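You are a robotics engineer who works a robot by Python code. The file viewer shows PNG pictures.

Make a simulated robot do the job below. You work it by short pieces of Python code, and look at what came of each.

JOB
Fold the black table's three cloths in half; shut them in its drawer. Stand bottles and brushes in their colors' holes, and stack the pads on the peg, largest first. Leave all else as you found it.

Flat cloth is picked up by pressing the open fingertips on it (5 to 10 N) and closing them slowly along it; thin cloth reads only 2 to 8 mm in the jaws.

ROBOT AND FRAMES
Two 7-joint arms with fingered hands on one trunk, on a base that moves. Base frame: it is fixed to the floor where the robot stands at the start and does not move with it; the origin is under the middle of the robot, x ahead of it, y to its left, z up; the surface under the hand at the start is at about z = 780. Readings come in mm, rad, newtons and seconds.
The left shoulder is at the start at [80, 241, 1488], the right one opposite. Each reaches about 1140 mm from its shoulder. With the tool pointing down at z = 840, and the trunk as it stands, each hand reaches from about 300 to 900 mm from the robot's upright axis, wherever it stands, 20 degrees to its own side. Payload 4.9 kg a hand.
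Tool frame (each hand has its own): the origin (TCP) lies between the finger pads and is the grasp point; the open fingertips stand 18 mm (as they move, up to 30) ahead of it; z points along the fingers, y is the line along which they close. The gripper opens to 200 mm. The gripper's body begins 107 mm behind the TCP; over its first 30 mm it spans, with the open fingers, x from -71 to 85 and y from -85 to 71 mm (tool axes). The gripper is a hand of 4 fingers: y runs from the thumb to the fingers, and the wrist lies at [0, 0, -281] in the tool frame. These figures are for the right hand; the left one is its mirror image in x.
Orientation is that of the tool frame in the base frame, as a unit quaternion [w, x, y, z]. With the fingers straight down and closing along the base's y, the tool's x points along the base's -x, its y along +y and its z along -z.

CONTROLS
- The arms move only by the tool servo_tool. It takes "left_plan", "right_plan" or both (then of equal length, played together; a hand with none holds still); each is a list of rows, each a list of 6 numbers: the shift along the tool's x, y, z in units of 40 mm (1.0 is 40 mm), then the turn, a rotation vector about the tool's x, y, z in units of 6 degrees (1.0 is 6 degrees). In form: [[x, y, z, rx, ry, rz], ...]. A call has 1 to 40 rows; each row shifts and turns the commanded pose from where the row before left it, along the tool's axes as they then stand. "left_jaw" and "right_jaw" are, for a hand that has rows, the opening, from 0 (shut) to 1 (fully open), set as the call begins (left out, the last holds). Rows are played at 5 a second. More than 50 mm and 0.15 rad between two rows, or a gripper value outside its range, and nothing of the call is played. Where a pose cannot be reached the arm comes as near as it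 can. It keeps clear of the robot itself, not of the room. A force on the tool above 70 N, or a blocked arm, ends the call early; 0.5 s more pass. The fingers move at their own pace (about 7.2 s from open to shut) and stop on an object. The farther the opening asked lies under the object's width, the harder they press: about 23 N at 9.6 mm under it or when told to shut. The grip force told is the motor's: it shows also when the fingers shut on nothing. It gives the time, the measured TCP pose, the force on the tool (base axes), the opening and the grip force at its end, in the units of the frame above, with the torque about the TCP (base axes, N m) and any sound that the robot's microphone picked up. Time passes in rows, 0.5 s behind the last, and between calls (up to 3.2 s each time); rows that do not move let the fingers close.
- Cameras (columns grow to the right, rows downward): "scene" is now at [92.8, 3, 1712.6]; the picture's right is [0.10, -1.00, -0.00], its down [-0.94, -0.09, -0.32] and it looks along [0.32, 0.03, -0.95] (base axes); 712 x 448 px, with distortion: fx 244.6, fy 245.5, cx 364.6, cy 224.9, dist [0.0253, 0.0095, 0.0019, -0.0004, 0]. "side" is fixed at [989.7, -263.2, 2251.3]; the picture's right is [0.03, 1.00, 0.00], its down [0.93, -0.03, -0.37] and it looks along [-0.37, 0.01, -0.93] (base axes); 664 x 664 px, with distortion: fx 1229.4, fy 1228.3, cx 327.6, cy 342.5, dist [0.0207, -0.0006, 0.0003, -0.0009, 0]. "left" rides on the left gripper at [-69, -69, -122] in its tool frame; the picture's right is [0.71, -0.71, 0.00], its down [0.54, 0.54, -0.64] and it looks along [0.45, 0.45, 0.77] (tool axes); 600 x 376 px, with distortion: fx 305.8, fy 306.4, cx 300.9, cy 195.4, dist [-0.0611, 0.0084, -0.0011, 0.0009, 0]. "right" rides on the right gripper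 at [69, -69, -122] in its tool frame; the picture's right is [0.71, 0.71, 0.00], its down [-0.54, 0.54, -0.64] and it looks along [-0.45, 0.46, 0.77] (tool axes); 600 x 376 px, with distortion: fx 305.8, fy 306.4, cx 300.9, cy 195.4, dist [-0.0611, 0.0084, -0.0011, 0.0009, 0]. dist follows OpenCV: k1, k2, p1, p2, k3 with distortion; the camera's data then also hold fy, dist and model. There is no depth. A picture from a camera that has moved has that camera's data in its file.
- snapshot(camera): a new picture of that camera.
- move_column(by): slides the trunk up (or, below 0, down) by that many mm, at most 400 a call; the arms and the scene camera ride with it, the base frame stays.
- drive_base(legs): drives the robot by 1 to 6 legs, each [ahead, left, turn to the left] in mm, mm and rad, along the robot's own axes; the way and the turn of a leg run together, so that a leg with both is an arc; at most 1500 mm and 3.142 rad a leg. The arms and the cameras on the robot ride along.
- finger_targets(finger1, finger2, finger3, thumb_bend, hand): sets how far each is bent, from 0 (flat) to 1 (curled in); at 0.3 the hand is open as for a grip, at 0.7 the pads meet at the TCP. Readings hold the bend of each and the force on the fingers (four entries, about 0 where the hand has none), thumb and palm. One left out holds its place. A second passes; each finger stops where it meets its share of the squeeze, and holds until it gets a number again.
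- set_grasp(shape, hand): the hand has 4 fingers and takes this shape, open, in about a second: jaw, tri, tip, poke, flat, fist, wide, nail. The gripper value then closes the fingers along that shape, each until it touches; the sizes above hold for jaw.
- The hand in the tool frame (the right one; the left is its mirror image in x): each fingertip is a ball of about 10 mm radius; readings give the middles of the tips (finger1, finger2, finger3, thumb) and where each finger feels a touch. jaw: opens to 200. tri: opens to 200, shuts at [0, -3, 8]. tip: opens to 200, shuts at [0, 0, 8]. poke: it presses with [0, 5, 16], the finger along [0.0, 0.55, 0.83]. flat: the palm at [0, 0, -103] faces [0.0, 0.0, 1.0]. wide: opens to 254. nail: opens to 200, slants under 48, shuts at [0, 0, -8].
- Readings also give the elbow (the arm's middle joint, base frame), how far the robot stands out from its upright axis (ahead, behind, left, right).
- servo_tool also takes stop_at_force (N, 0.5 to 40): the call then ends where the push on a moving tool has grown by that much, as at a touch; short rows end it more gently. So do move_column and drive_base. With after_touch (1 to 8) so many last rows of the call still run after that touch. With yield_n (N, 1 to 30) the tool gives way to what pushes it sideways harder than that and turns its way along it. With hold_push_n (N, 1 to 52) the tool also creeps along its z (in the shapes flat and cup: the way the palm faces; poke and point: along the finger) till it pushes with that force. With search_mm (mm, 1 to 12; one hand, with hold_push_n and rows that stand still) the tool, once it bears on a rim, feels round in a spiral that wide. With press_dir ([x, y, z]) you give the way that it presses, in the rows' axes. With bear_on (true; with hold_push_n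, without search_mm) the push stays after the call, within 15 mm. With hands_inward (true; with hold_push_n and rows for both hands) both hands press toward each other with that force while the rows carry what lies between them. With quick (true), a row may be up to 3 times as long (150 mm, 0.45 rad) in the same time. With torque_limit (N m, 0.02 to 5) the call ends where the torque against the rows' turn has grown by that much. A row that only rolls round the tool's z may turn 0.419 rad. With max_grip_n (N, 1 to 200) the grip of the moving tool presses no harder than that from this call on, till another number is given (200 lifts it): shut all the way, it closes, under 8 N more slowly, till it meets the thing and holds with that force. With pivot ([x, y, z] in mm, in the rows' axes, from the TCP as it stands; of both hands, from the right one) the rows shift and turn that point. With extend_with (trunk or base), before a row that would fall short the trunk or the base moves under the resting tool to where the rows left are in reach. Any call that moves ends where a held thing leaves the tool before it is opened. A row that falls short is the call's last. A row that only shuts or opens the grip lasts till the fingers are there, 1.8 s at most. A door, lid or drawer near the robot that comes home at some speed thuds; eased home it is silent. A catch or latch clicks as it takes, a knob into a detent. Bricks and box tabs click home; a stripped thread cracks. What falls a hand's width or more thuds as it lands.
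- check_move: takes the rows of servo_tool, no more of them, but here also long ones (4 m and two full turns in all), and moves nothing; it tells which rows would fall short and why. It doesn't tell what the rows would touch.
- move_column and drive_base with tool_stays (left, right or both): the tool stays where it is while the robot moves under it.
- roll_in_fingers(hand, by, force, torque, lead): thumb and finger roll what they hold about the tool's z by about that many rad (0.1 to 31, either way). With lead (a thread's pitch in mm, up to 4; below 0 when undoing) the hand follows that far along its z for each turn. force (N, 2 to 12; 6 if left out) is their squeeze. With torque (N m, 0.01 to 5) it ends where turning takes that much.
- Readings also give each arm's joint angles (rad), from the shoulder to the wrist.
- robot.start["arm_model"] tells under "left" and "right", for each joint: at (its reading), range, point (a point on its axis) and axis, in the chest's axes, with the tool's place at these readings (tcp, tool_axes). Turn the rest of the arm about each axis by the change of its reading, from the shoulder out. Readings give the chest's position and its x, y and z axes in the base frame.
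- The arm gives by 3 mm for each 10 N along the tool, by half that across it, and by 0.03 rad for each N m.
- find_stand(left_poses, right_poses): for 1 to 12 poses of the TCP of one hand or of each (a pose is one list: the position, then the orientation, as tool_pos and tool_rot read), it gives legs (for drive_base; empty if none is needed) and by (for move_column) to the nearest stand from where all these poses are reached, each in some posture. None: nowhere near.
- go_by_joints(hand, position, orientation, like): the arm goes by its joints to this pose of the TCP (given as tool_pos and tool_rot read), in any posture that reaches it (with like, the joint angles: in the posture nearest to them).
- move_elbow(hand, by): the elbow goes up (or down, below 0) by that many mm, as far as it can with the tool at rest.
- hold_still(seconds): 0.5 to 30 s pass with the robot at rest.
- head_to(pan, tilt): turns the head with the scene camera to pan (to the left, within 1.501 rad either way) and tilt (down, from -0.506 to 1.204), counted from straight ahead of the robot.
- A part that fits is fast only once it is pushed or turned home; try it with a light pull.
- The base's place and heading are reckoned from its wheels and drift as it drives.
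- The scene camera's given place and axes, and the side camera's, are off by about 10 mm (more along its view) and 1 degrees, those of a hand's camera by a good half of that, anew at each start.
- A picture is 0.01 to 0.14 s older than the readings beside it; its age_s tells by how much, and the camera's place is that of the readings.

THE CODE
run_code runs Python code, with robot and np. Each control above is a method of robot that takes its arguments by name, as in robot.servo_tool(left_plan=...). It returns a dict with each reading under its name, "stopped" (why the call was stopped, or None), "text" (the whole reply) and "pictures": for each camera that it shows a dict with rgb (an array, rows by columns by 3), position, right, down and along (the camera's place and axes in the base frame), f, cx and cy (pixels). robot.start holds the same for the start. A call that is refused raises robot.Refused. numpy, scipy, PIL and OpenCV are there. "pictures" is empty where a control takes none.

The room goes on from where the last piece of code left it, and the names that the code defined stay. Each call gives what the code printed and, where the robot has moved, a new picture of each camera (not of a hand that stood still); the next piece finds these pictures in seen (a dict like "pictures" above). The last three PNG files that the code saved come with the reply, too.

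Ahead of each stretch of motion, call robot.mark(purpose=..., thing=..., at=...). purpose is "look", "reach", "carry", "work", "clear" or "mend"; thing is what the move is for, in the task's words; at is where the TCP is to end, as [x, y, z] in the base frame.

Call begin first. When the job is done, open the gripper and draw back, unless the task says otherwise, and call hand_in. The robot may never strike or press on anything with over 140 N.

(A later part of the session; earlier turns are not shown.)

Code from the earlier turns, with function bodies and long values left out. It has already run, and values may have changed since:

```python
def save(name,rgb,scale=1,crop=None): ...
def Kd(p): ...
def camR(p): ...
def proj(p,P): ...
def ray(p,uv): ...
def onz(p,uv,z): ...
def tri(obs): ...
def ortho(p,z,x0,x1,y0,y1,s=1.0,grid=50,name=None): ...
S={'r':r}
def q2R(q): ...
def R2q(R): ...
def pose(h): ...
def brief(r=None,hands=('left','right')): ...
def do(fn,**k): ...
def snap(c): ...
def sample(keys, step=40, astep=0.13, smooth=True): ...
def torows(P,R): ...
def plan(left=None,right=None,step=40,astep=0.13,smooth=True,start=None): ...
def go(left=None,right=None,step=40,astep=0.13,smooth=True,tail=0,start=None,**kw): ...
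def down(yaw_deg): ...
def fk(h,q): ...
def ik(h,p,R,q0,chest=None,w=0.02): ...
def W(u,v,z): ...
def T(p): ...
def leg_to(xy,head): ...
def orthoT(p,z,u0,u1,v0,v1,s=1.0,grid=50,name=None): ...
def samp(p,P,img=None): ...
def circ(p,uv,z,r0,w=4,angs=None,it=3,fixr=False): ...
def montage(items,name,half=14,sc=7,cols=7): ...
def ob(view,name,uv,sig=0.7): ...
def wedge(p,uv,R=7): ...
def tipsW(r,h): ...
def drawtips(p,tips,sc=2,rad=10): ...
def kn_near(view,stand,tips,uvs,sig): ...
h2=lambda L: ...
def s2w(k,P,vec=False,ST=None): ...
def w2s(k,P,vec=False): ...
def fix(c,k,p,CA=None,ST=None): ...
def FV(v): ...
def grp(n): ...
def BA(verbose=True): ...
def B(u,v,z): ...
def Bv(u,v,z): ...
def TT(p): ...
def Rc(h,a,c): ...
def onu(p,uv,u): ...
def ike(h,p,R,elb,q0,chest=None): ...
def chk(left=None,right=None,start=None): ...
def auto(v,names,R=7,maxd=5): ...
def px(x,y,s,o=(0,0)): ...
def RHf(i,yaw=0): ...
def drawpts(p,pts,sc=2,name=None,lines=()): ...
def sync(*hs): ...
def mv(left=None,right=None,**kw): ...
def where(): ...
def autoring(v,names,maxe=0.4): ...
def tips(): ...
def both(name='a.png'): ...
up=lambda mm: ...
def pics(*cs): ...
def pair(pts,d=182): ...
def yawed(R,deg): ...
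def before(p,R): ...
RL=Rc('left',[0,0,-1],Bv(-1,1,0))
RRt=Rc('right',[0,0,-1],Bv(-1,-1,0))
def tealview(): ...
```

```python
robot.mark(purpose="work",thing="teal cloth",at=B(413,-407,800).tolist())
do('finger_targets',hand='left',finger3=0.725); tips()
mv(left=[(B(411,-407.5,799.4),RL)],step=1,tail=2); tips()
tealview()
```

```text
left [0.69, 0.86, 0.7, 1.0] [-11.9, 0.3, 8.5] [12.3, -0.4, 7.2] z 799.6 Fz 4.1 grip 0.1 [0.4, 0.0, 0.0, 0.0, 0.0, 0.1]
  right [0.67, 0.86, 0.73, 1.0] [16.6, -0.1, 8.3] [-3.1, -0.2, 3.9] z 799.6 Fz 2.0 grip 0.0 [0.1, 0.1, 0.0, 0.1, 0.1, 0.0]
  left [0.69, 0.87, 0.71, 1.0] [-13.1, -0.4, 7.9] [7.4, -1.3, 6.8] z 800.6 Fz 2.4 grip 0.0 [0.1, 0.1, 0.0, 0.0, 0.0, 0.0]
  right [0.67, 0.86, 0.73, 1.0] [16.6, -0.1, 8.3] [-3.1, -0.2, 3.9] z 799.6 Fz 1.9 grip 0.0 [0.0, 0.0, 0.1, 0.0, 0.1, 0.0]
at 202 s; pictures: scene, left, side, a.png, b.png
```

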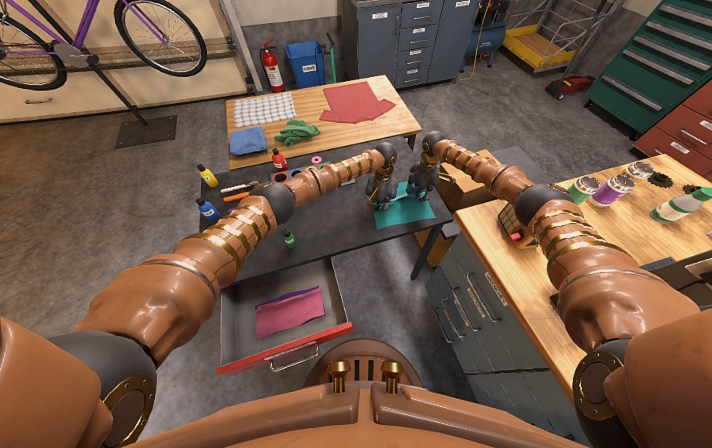

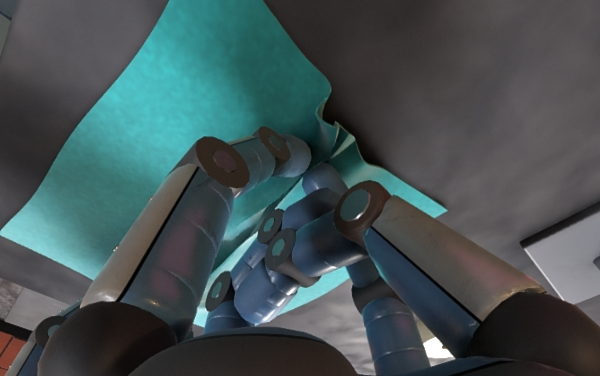

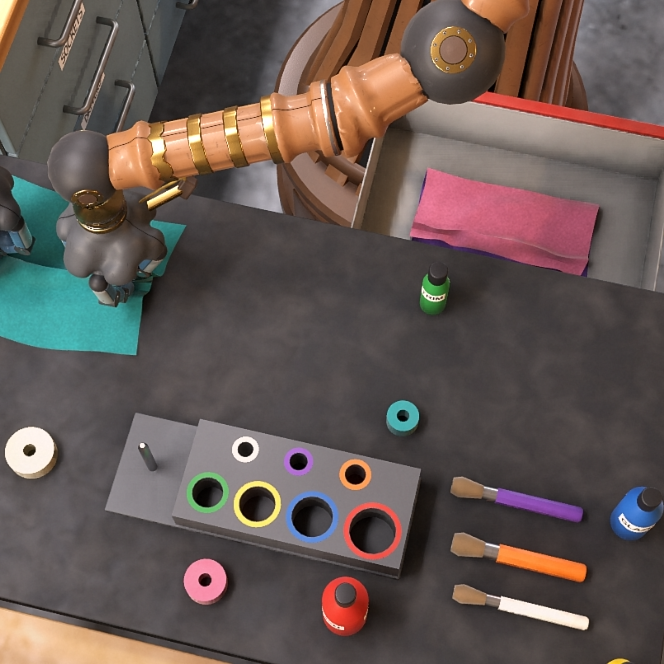

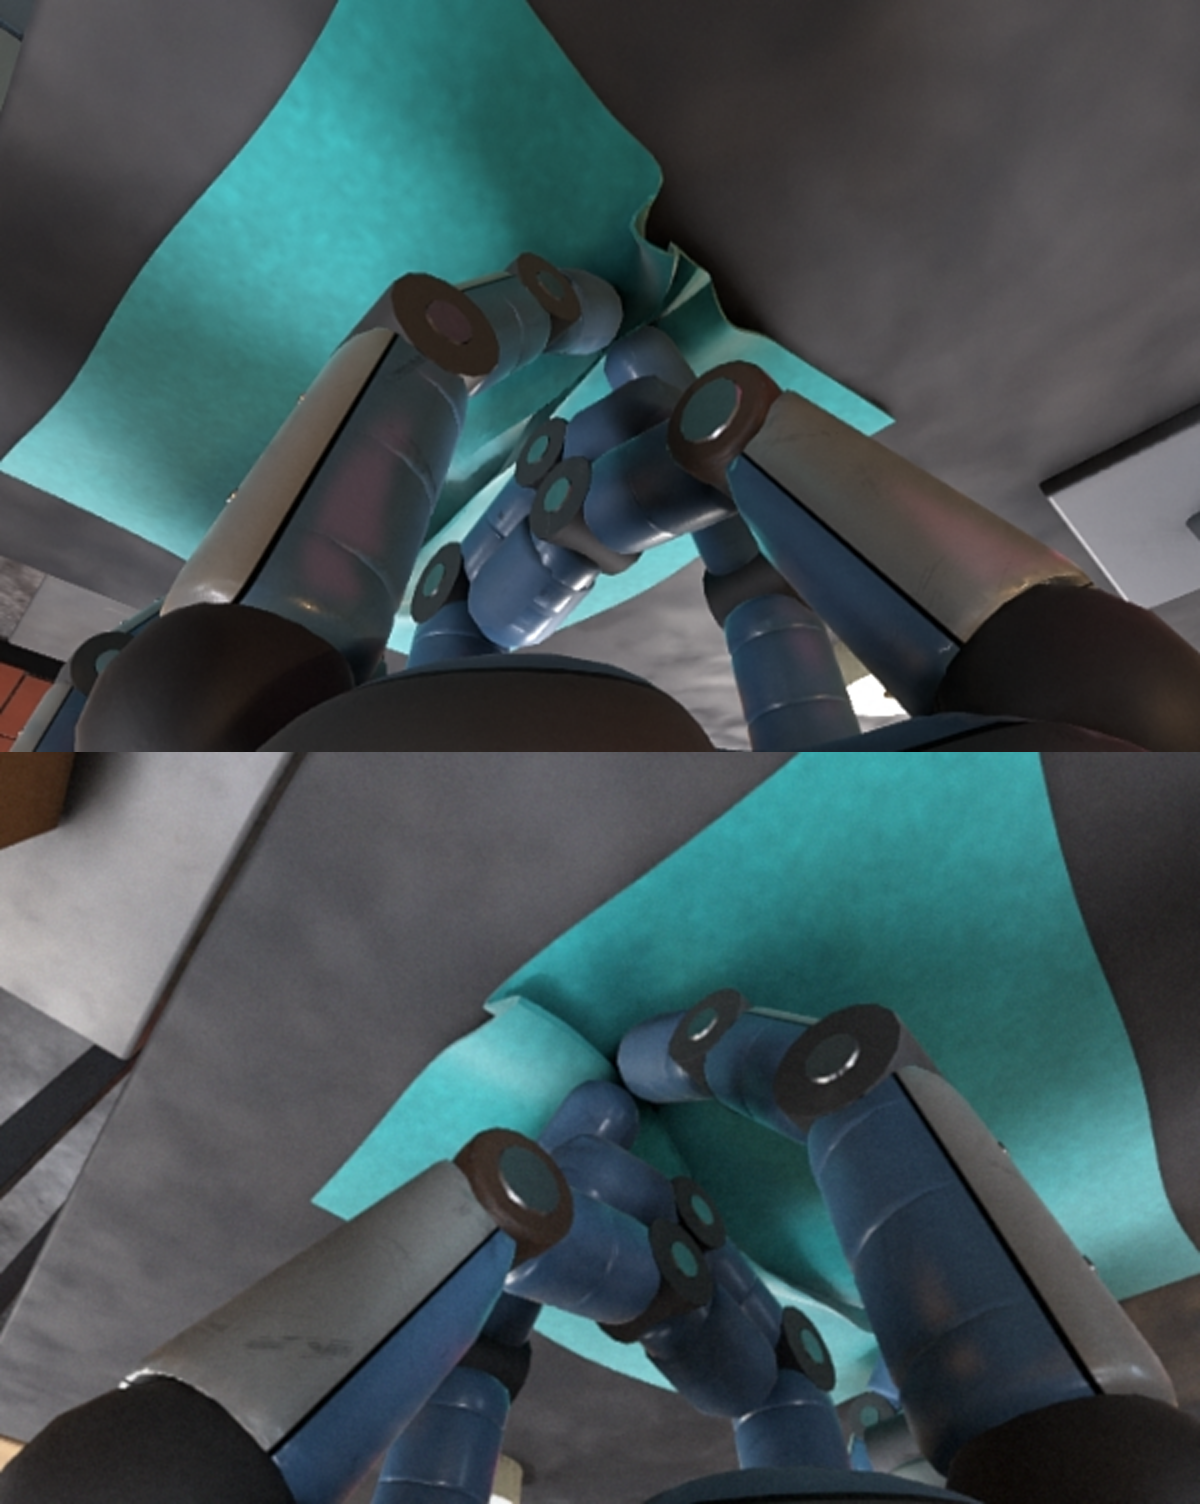

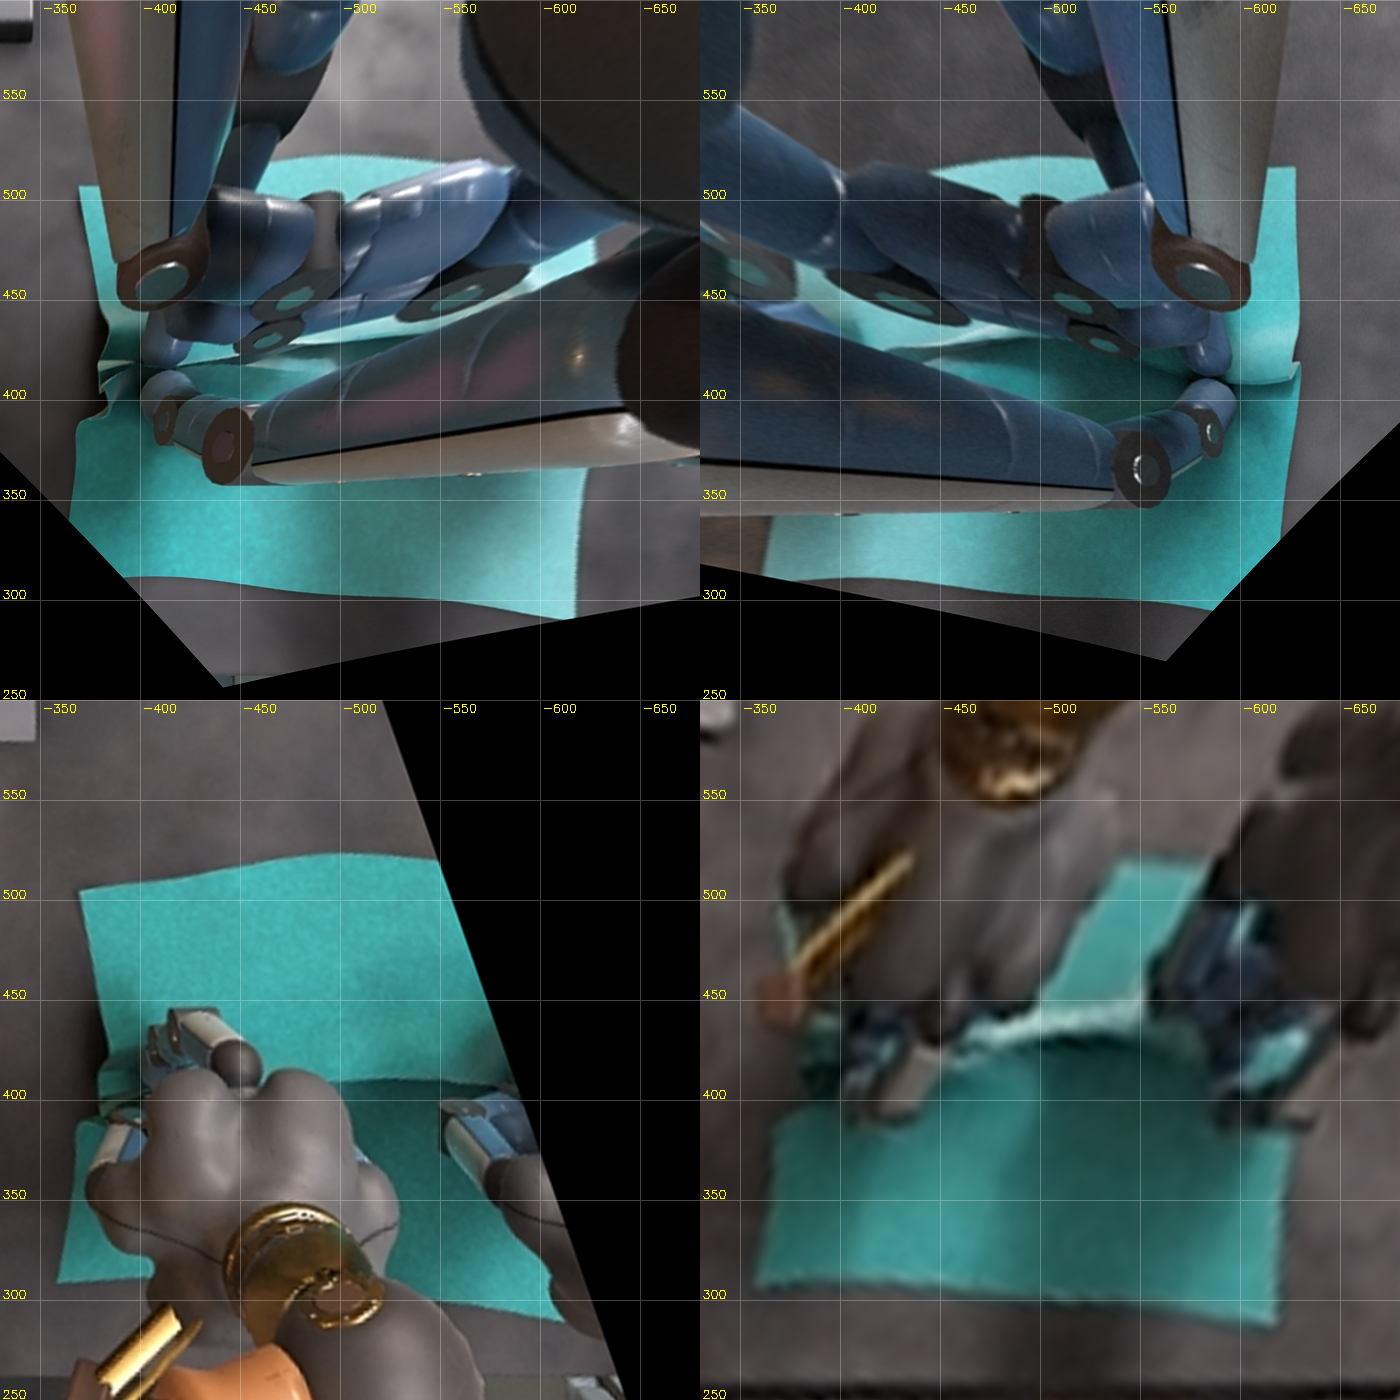

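```python
do('finger_targets',hand='left',finger1=0.728,finger3=0.728)
do('finger_targets',hand='right',finger1=0.728,finger3=0.728); tips()
mv(**pair([(412,-499,806),(412,-499,840)],183),step=[3,10]); tips(); where()
both()
```

```text
left [0.69, 0.86, 0.7, 1.0] [-10.5, -0.3, 9.0] [8.8, -1.2, 7.2] z 800.9 Fz 3.3 grip 0.1 [0.0, 0.0, 0.0, 0.1, 0.1, 0.1]
  right [0.7, 0.86, 0.72, 1.0] [10.0, 0.7, 7.5] [-6.8, -0.3, 5.0] z 799.6 Fz 1.9 grip 0.1 [0.1, 0.0, 0.1, 0.0, 0.1, 0.0]
  left [0.69, 0.87, 0.7, 1.0] [-10.5, -0.3, 9.0] [8.2, -0.2, 7.1] z 841.0 Fz -2.1 grip 0.1 [0.0, 0.1, 0.1, 0.0, 0.1, 0.0]
  right [0.7, 0.86, 0.72, 1.0] [10.0, 0.7, 7.5] [-6.8, -0.3, 5.0] z 840.2 Fz -0.2 grip 0.0 [0.1, 0.1, 0.0, 0.0, 0.0, 0.0]
t 206.8 stopped: None chest z 1409.8
  left at [ 411.4 -407.3  841. ] cmd [ 412.  -407.5  840. ] rot err 0.4 F [ 0.3  0.8 -2.1] open 59.2 grip 0.1 ff [0.0, 0.1, 0.1, 0.0, 0.1, 0.0]
      q [0.106, 1.03, -1.358, 1.061, 0.991, -1.471, -0.325] elbow [ 239.2  -28.2 1187. ]
  right at [ 411.7 -590.9  840.2] cmd [ 412.  -590.5  840. ] rot err 0.1 F [ 0.4 -1.1 -0.2] open 58.0 grip 0.0 ff [0.1, 0.1, 0.0, 0.0, 0.0, 0.0]
      q [0.562, 1.115, -1.536, 1.094, 1.143, -1.391, -1.326] elbow [   5.1 -647.6 1215. ]
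at 207 s; pictures: scene, right, left, side, a.png
```

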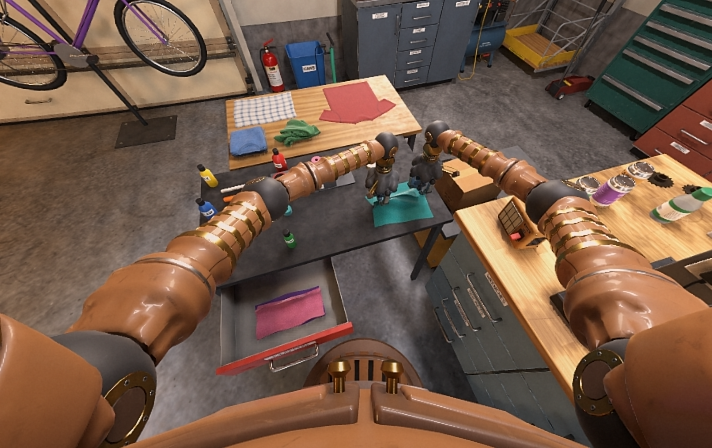

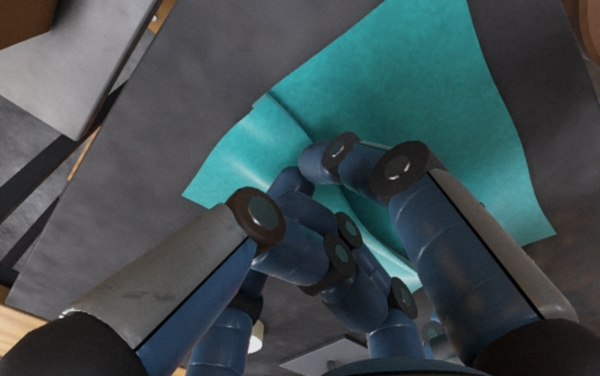

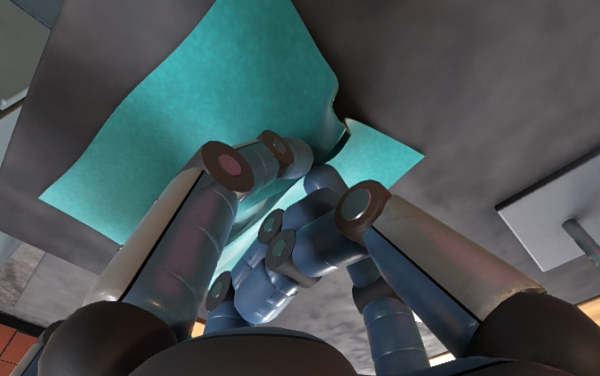

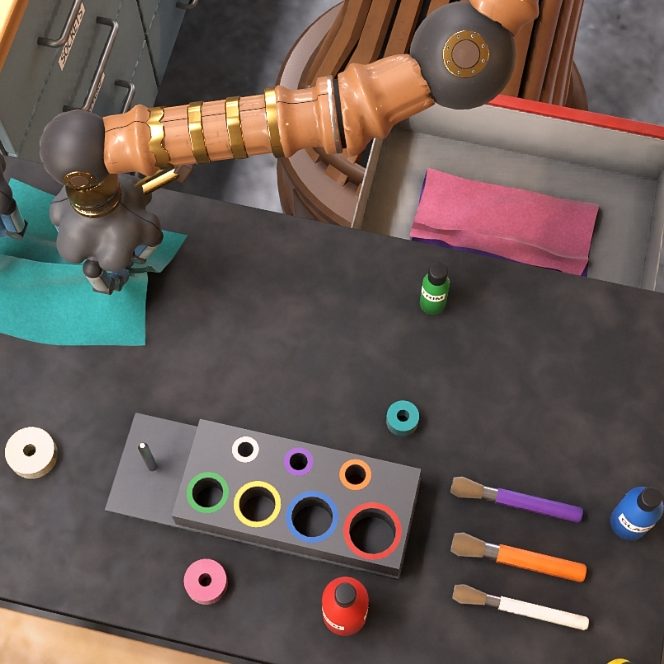

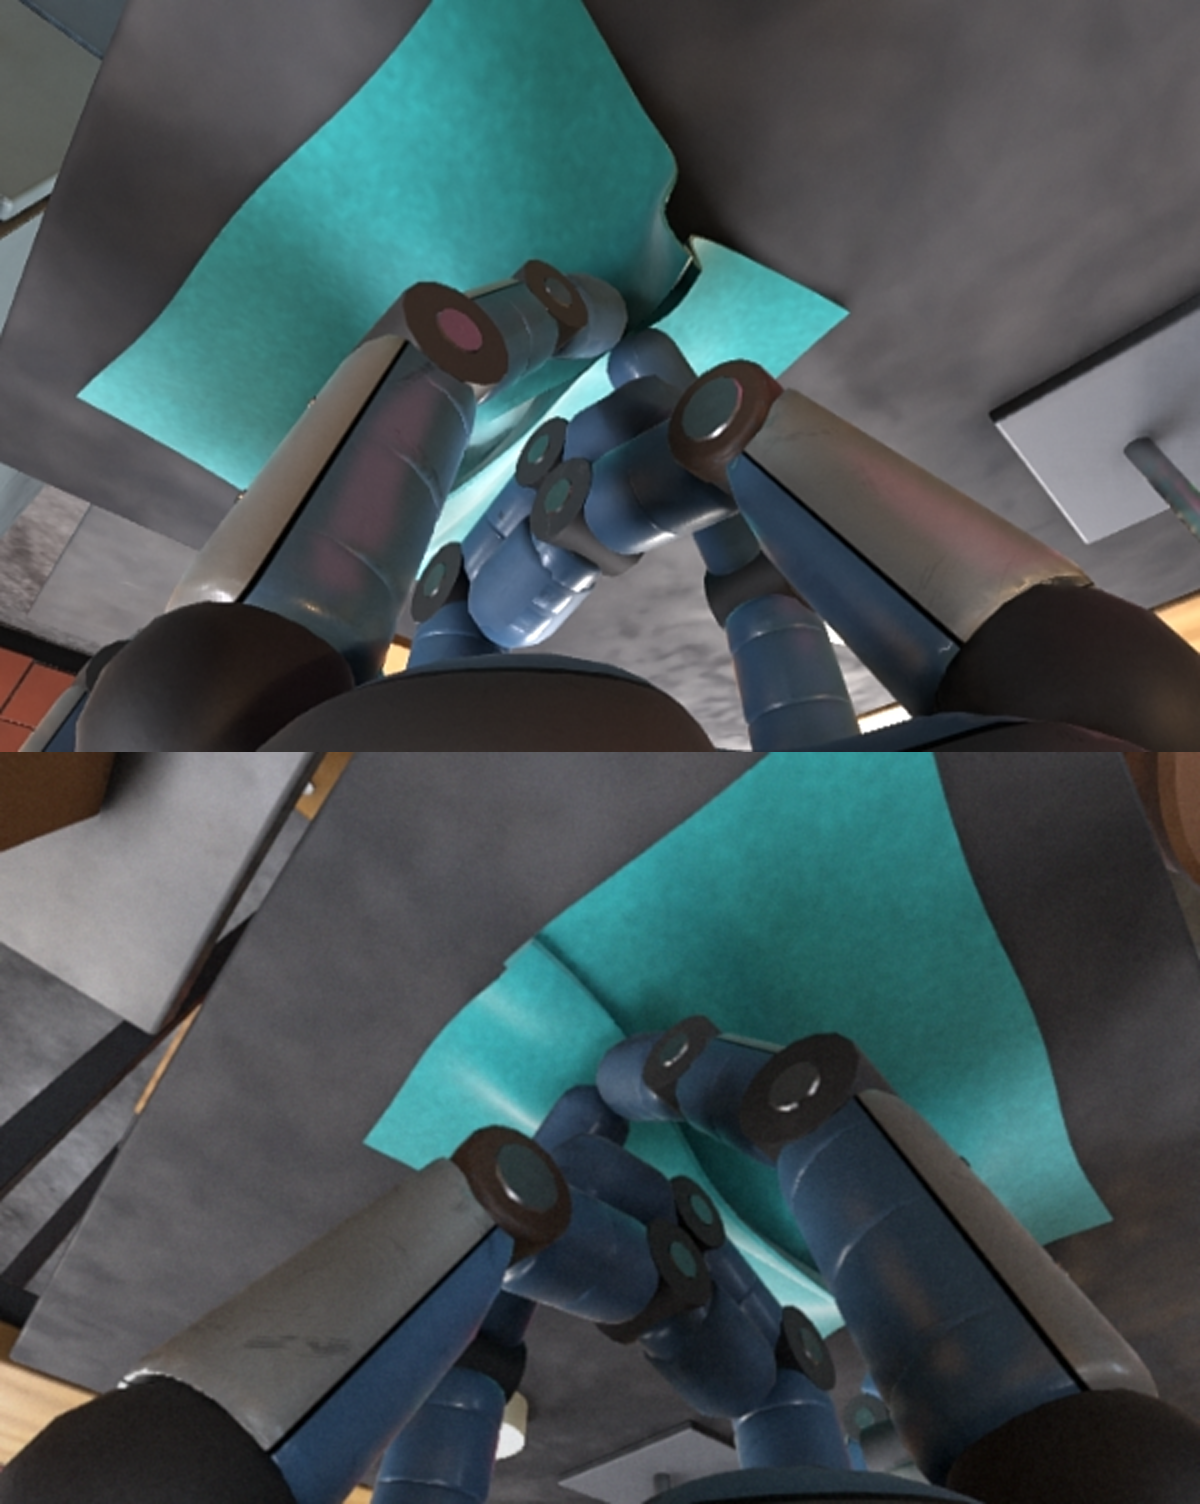

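```python
tealview()
```

```text
at 207 s; pictures: a.png, b.png
```

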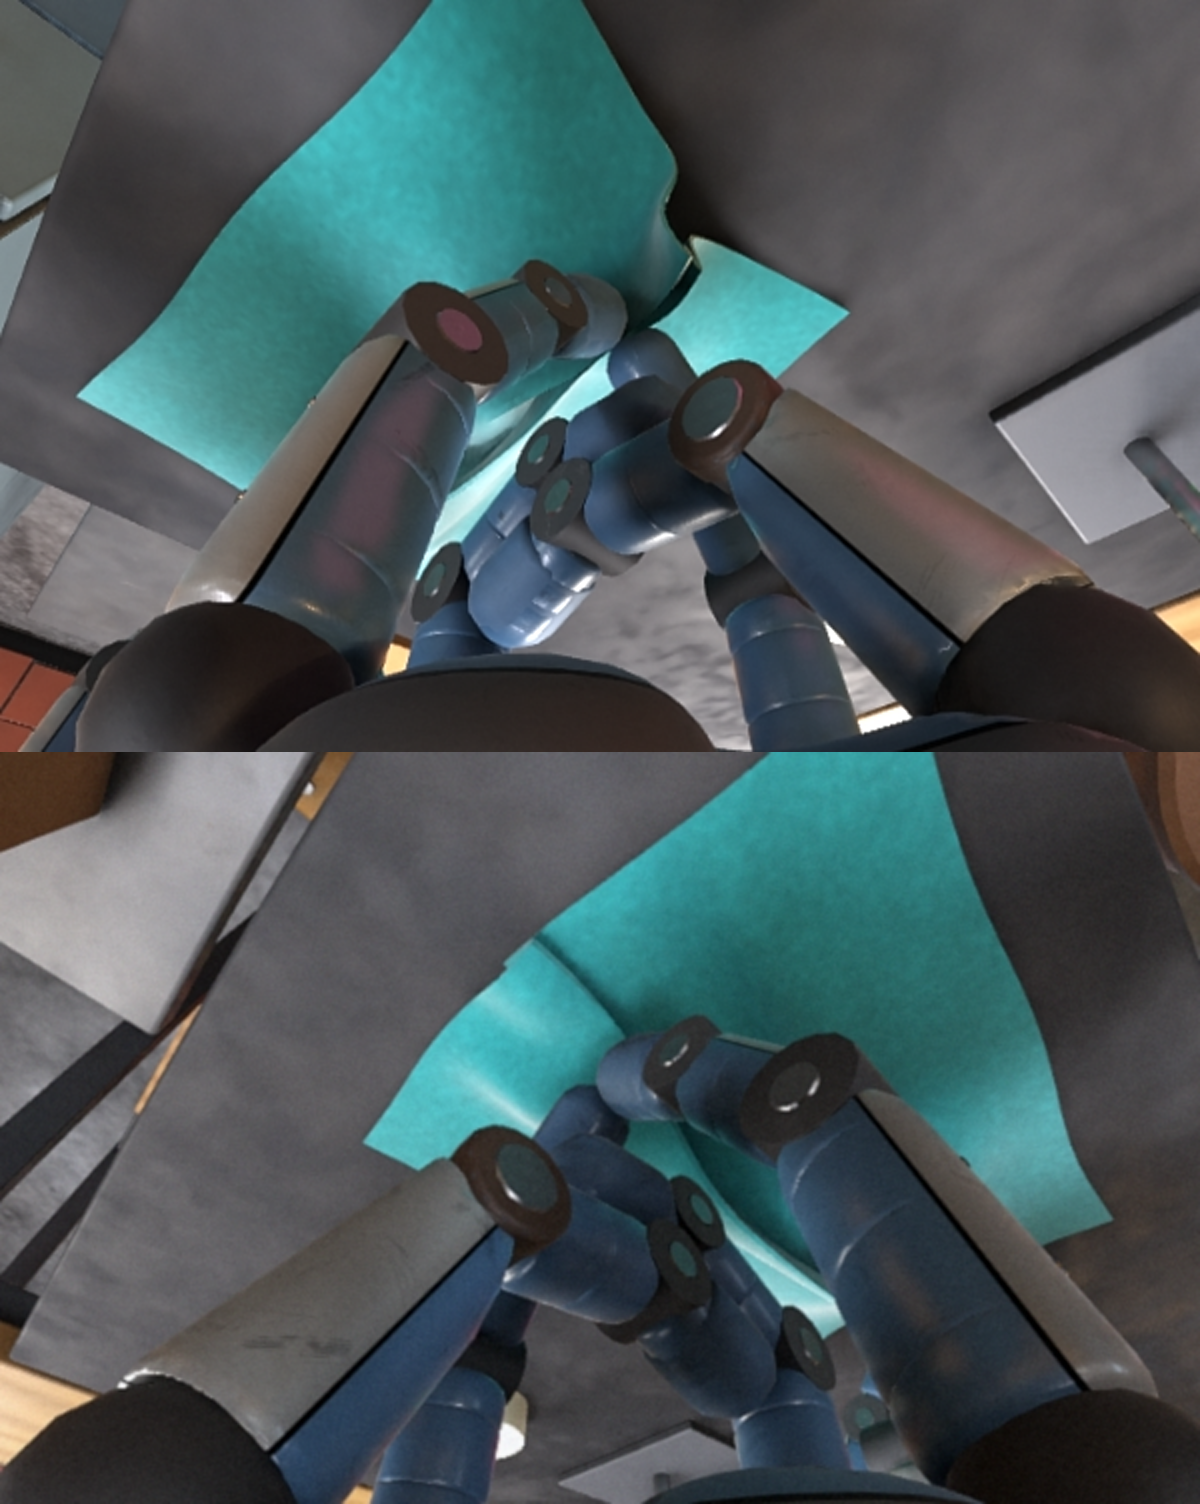

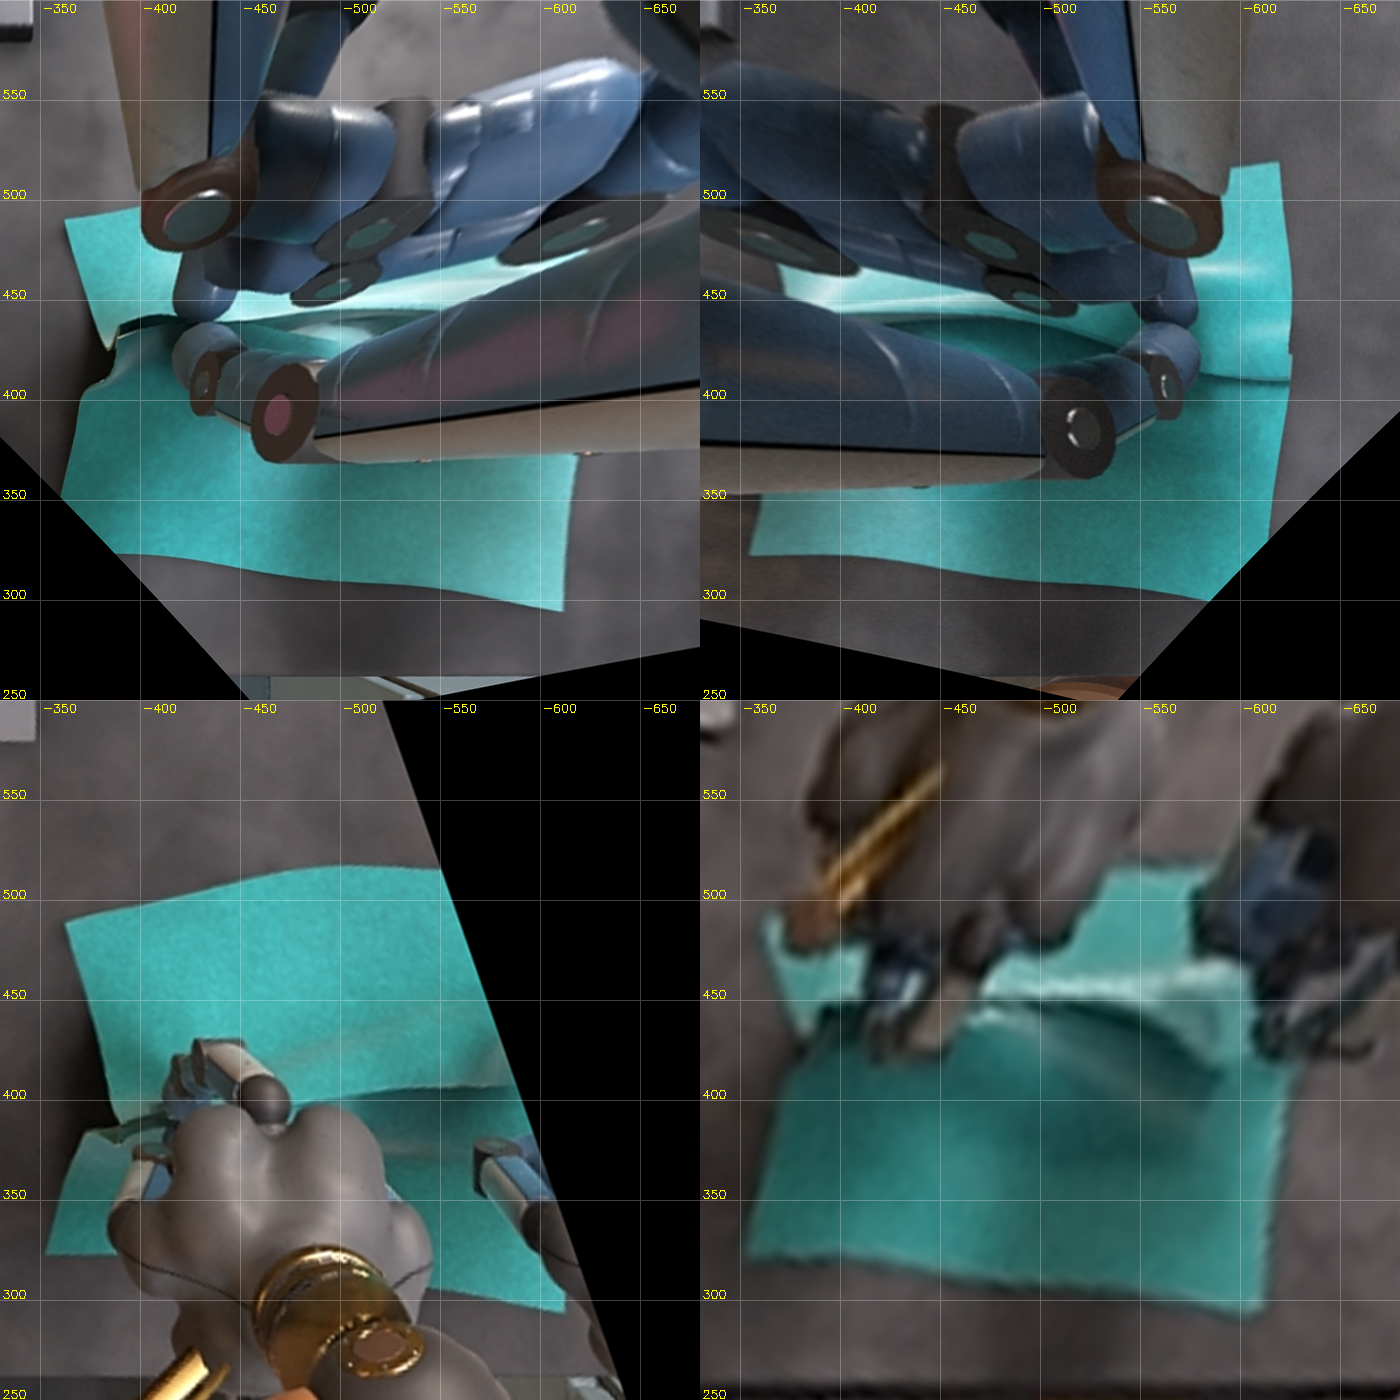

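```python
where()
print({k:v for k,v in S['r'].items() if k not in ('pictures','text')})
```

```text
t 206.8 stopped: None chest z 1409.8
  left at [ 411.4 -407.3  841. ] cmd [ 412.  -407.5  840. ] rot err 0.4 F [ 0.3  0.8 -2.1] open 59.2 grip 0.1 ff [0.0, 0.1, 0.1, 0.0, 0.1, 0.0]
      q [0.106, 1.03, -1.358, 1.061, 0.991, -1.471, -0.325] elbow [ 239.2  -28.2 1187. ]
  right at [ 411.7 -590.9  840.2] cmd [ 412.  -590.5  840. ] rot err 0.1 F [ 0.4 -1.1 -0.2] open 58.0 grip 0.0 ff [0.1, 0.1, 0.0, 0.0, 0.0, 0.0]
      q [0.562, 1.115, -1.536, 1.094, 1.143, -1.391, -1.326] elbow [   5.1 -647.6 1215. ]
{'stopped': None, 't': 206.8, 'left_tool_pos': [287.5, -499.2, 841.0], 'left_tool_rot': [0.0, 0.991, -0.133, 0.003], 'left_ft_force': [0.5, 0.7, -2.1], 'left_ft_torque': [-0.18, 0.05, -0.08], 'left_opening': 59.2, 'left_gripper_force': 0.1, 'left_shape': 'fingers', 'left_bend': [0.69, 0.87, 0.7, 1.0], 'left_finger forces': [0.0, 0.1, 0.1, 0.0, 0.1, 0.0], 'left_fingertips': [[-10.5, -0.3, 9.0], [0.6, -8.2, -32.7], [8.2, -0.2, 7.1], [-0.2, 33.4, -56.5]], 'left_joint angles': [0.106, 1.03, -1.358, 1.061, 0.991, -1.471, -0.325], 'left_elbow': [222.1, -88.0, 1187.0], 'right_tool_pos': [239.0, -676.3, 840.2], 'right_tool_rot': [0.0, 0.135, 0.991, 0.0], 'right_ft_force': [0.1, -1.2, -0.2], 'right_ft_torque': [0.32, -0.02, 0.0], 'right_opening': 58.0, 'right_gripper_force': 0.0, 'right_shape': 'fingers', 'right_bend': [0.7, 0.86, 0.72, 1.0], 'right_finger forces': [0.1, 0.1, 0.0, 0.0, 0.0, 0.0], 'right_fingertips': [[10.0, 0.7, 7.5], [0.1, -6.9, -30.6], [-6.8, -0.3, 5.0], [0.1, 35.1, -56.2]], 'right_joint angles': [0.562, 1.115, -1.536, 1.094, 1.143, -1.391, -1.326], 'right_elbow': [-168.0, -623.0, 1215.0], "left joints allow a turn about the tool's z of": [2.618, -3.665], "right joints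 allow a turn about the tool's z of": [4.538, -1.571], 'trunk travel left (down, up)': [-428.0, 412.0], 'robot x, y, heading': [-302.0, -28.0, -0.592], 'stands out': [880.0, 300.0, 330.0, 510.0], 'chest position': [-296.9, -34.0, 1409.8], 'chest axes': [[0.8314, -0.5557, -0.0058], [0.5557, 0.8314, 0.0012], [0.0042, -0.0043, 1.0]], 'head pan, tilt': [0.0, 1.0]}
at 207 s; pictures: none, as the robot has not moved
```

```python
tealview()
save('c.png',snap('side')['rgb'],2)
```

```text
at 207 s; pictures: a.png, b.png, c.png
```

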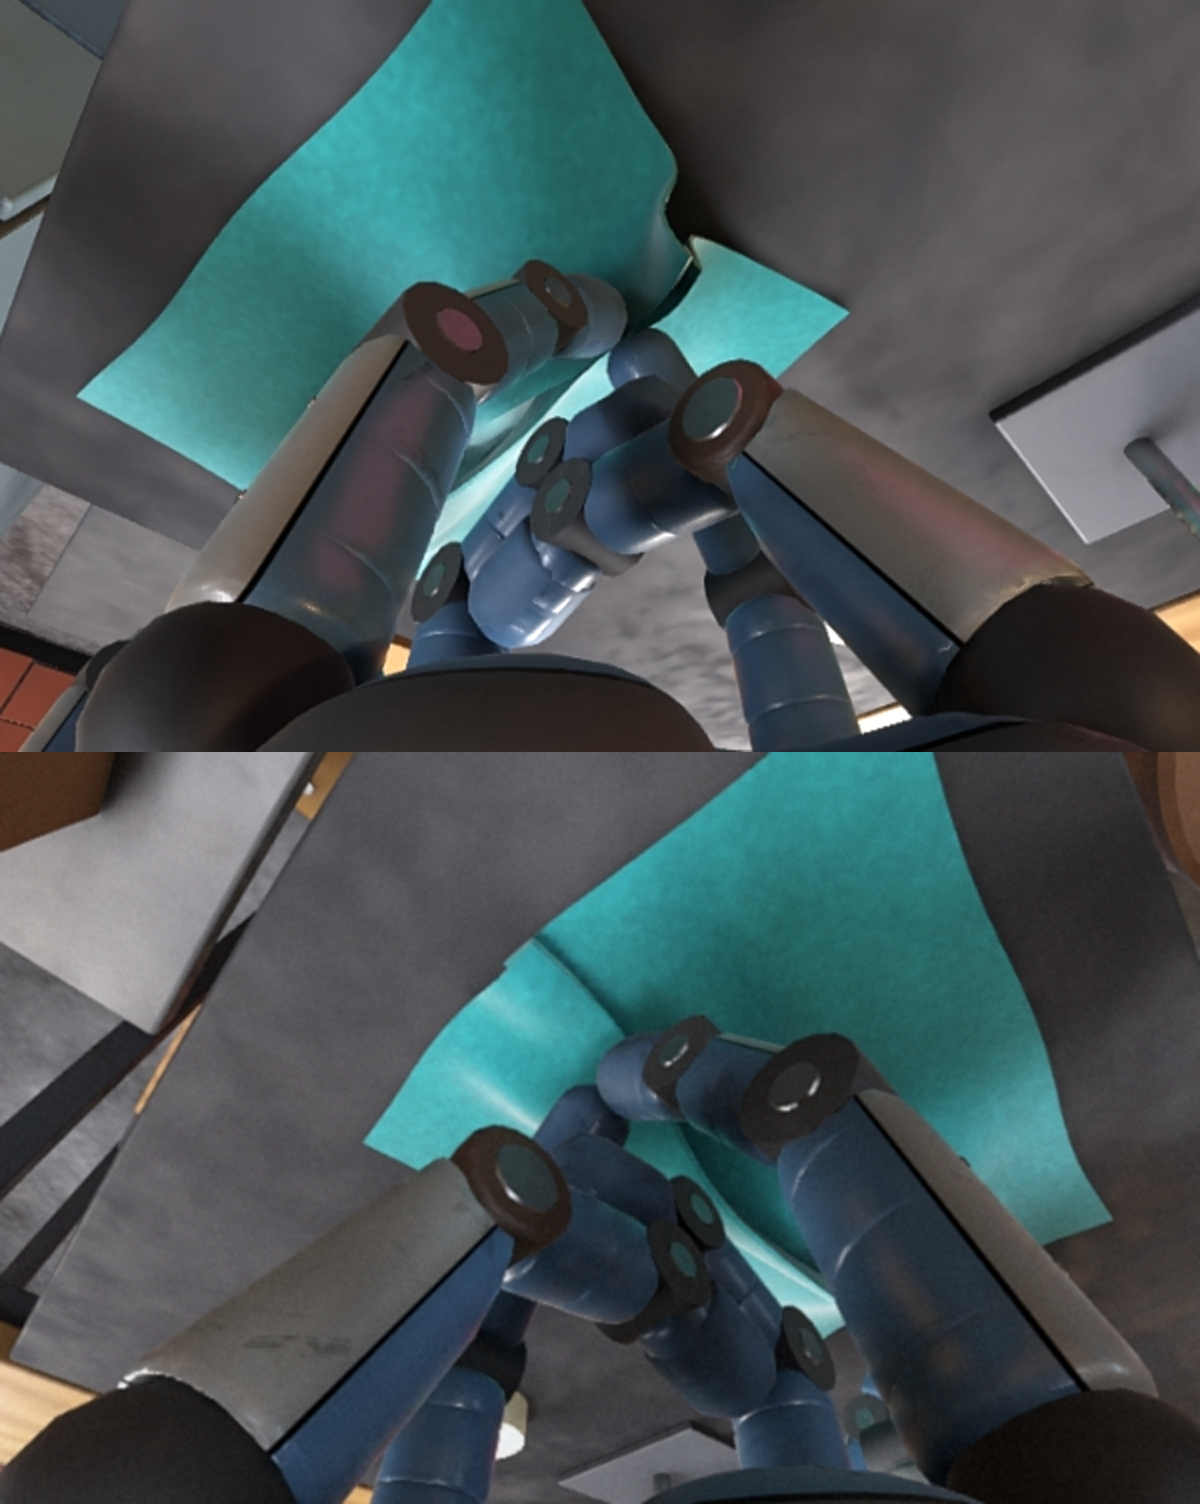

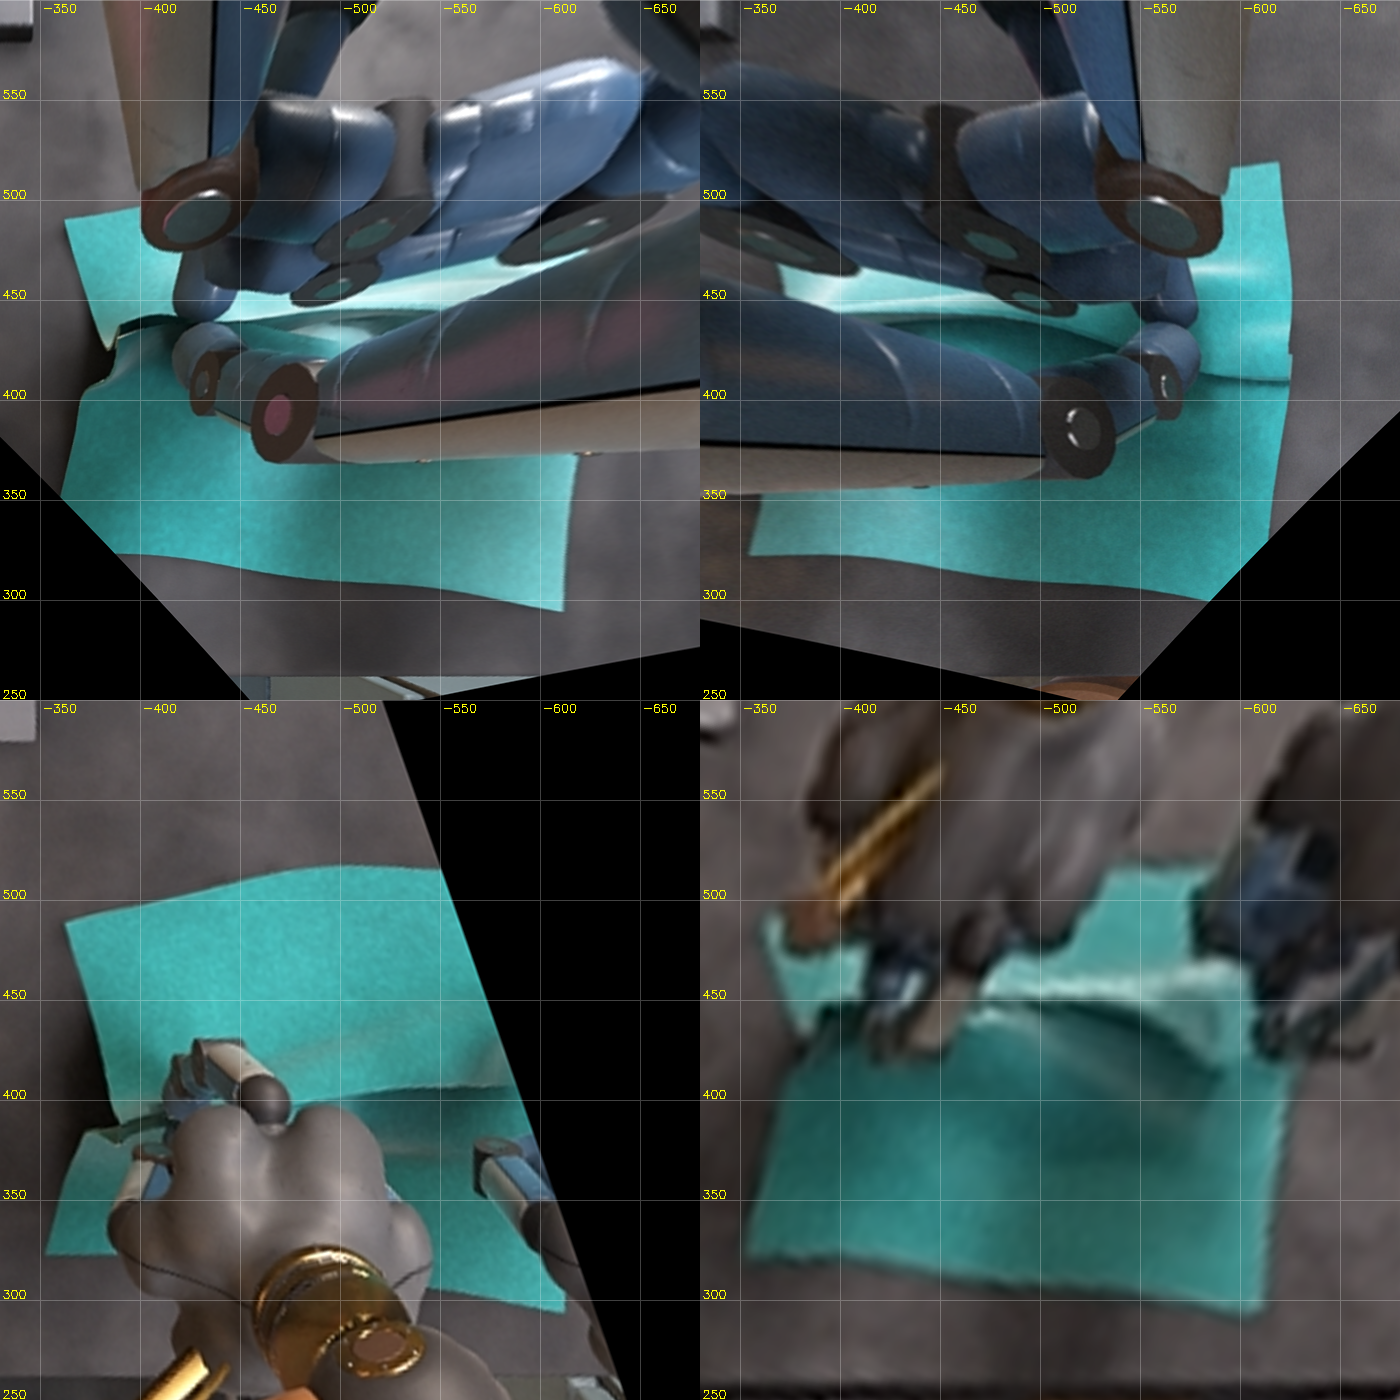

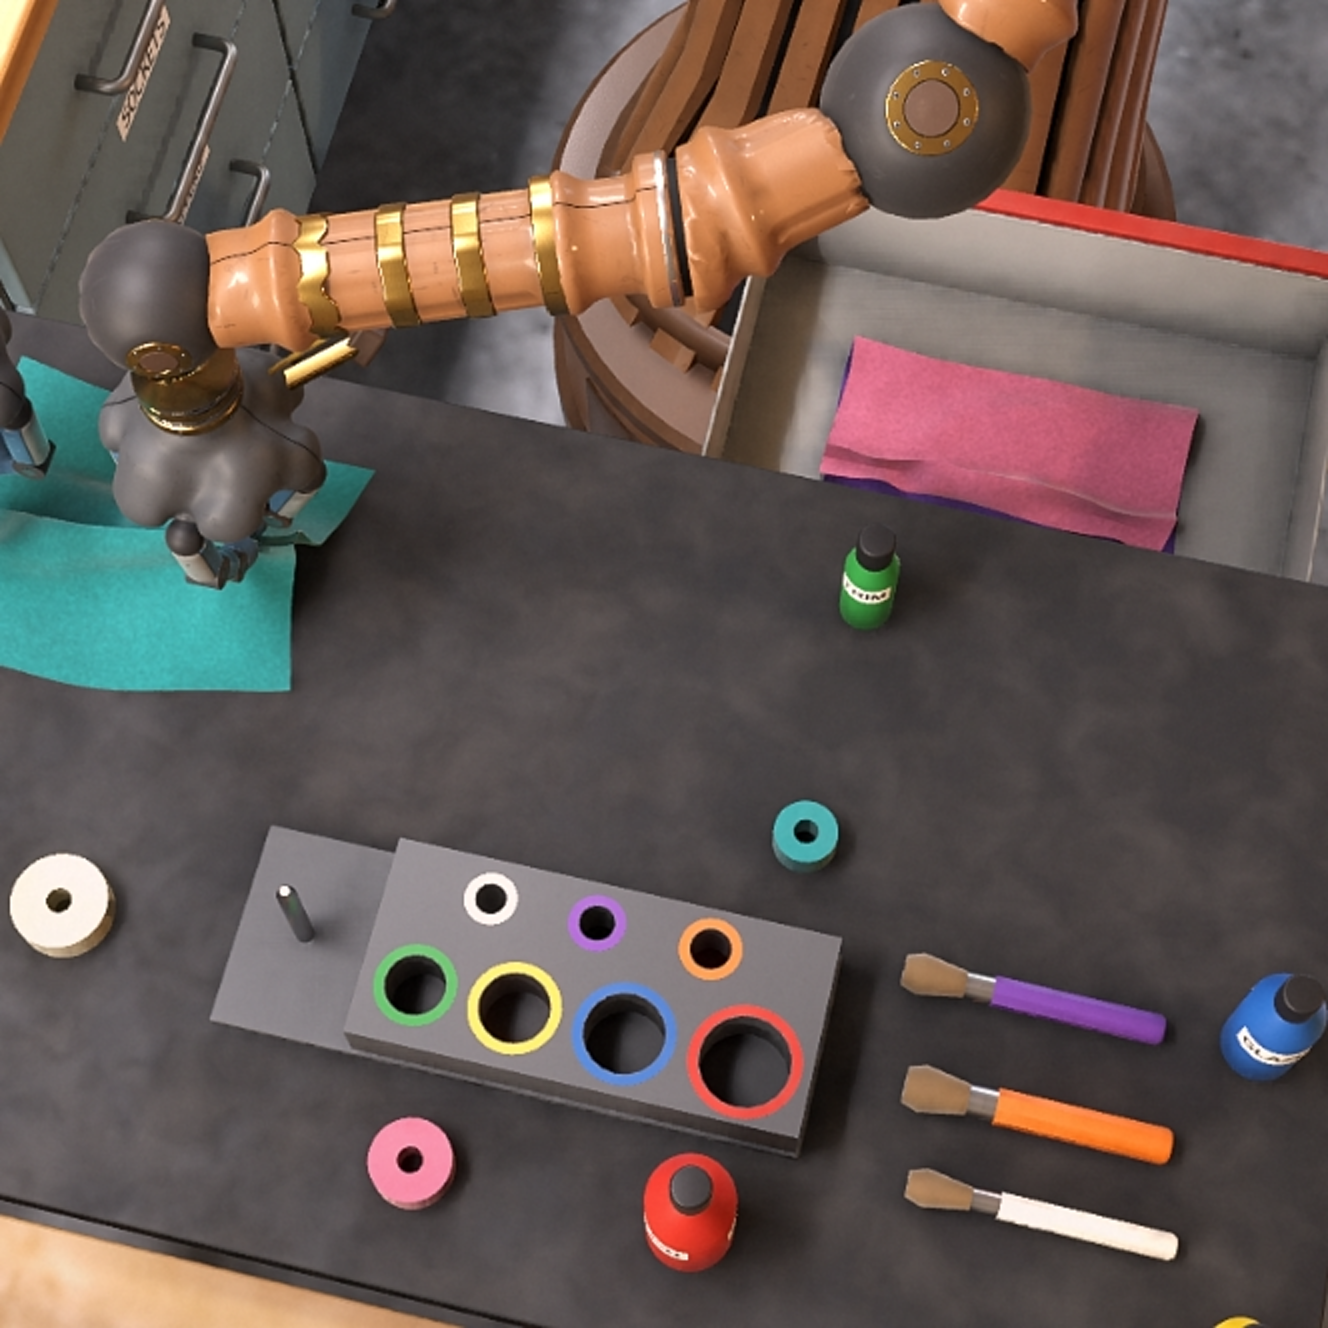

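```python
robot.mark(purpose='mend',thing='teal cloth',at=[float(x) for x in B(409,-588,799)])
do('finger_targets',hand='right',finger1=0.645,finger3=0.645)
r=mv(left=[(B(412,-407.5,833),RL)],right=[(B(410,-589,812),RRt),(B(409,-589,799.2),RRt)],step=20,tail=1)
tips()
do('finger_targets',hand='right',finger1=0.605,finger3=0.605)
tips(); where()
tealview()
```

```text
Traceback (most recent call last):
  File "code25", line 7, in mv
    r=go(left,right,start=st_,**kw)
  File "code4", line 54, in go
    pl=plan(left,right,step,astep,smooth,start)
  File "code4", line 52, in plan
    return {h+'_plan':torows(*v) for h,v in sample(keys,step,astep,smooth).items()}
                                            ~~~~~~^^^^^^^^^^^^^^^^^^^^^^^^
  File "code4", line 30, in sample
    P=np.array([a for a,b in k],float); P=np.stack([np.interp(ts,T,P[:,j]) for j in range(3)],1)
                                                    ~~~~~~~~~^^^^^^^^^^^^^
ValueError: fp and xp are not of the same length.
at 208 s; pictures: scene, right, side
```

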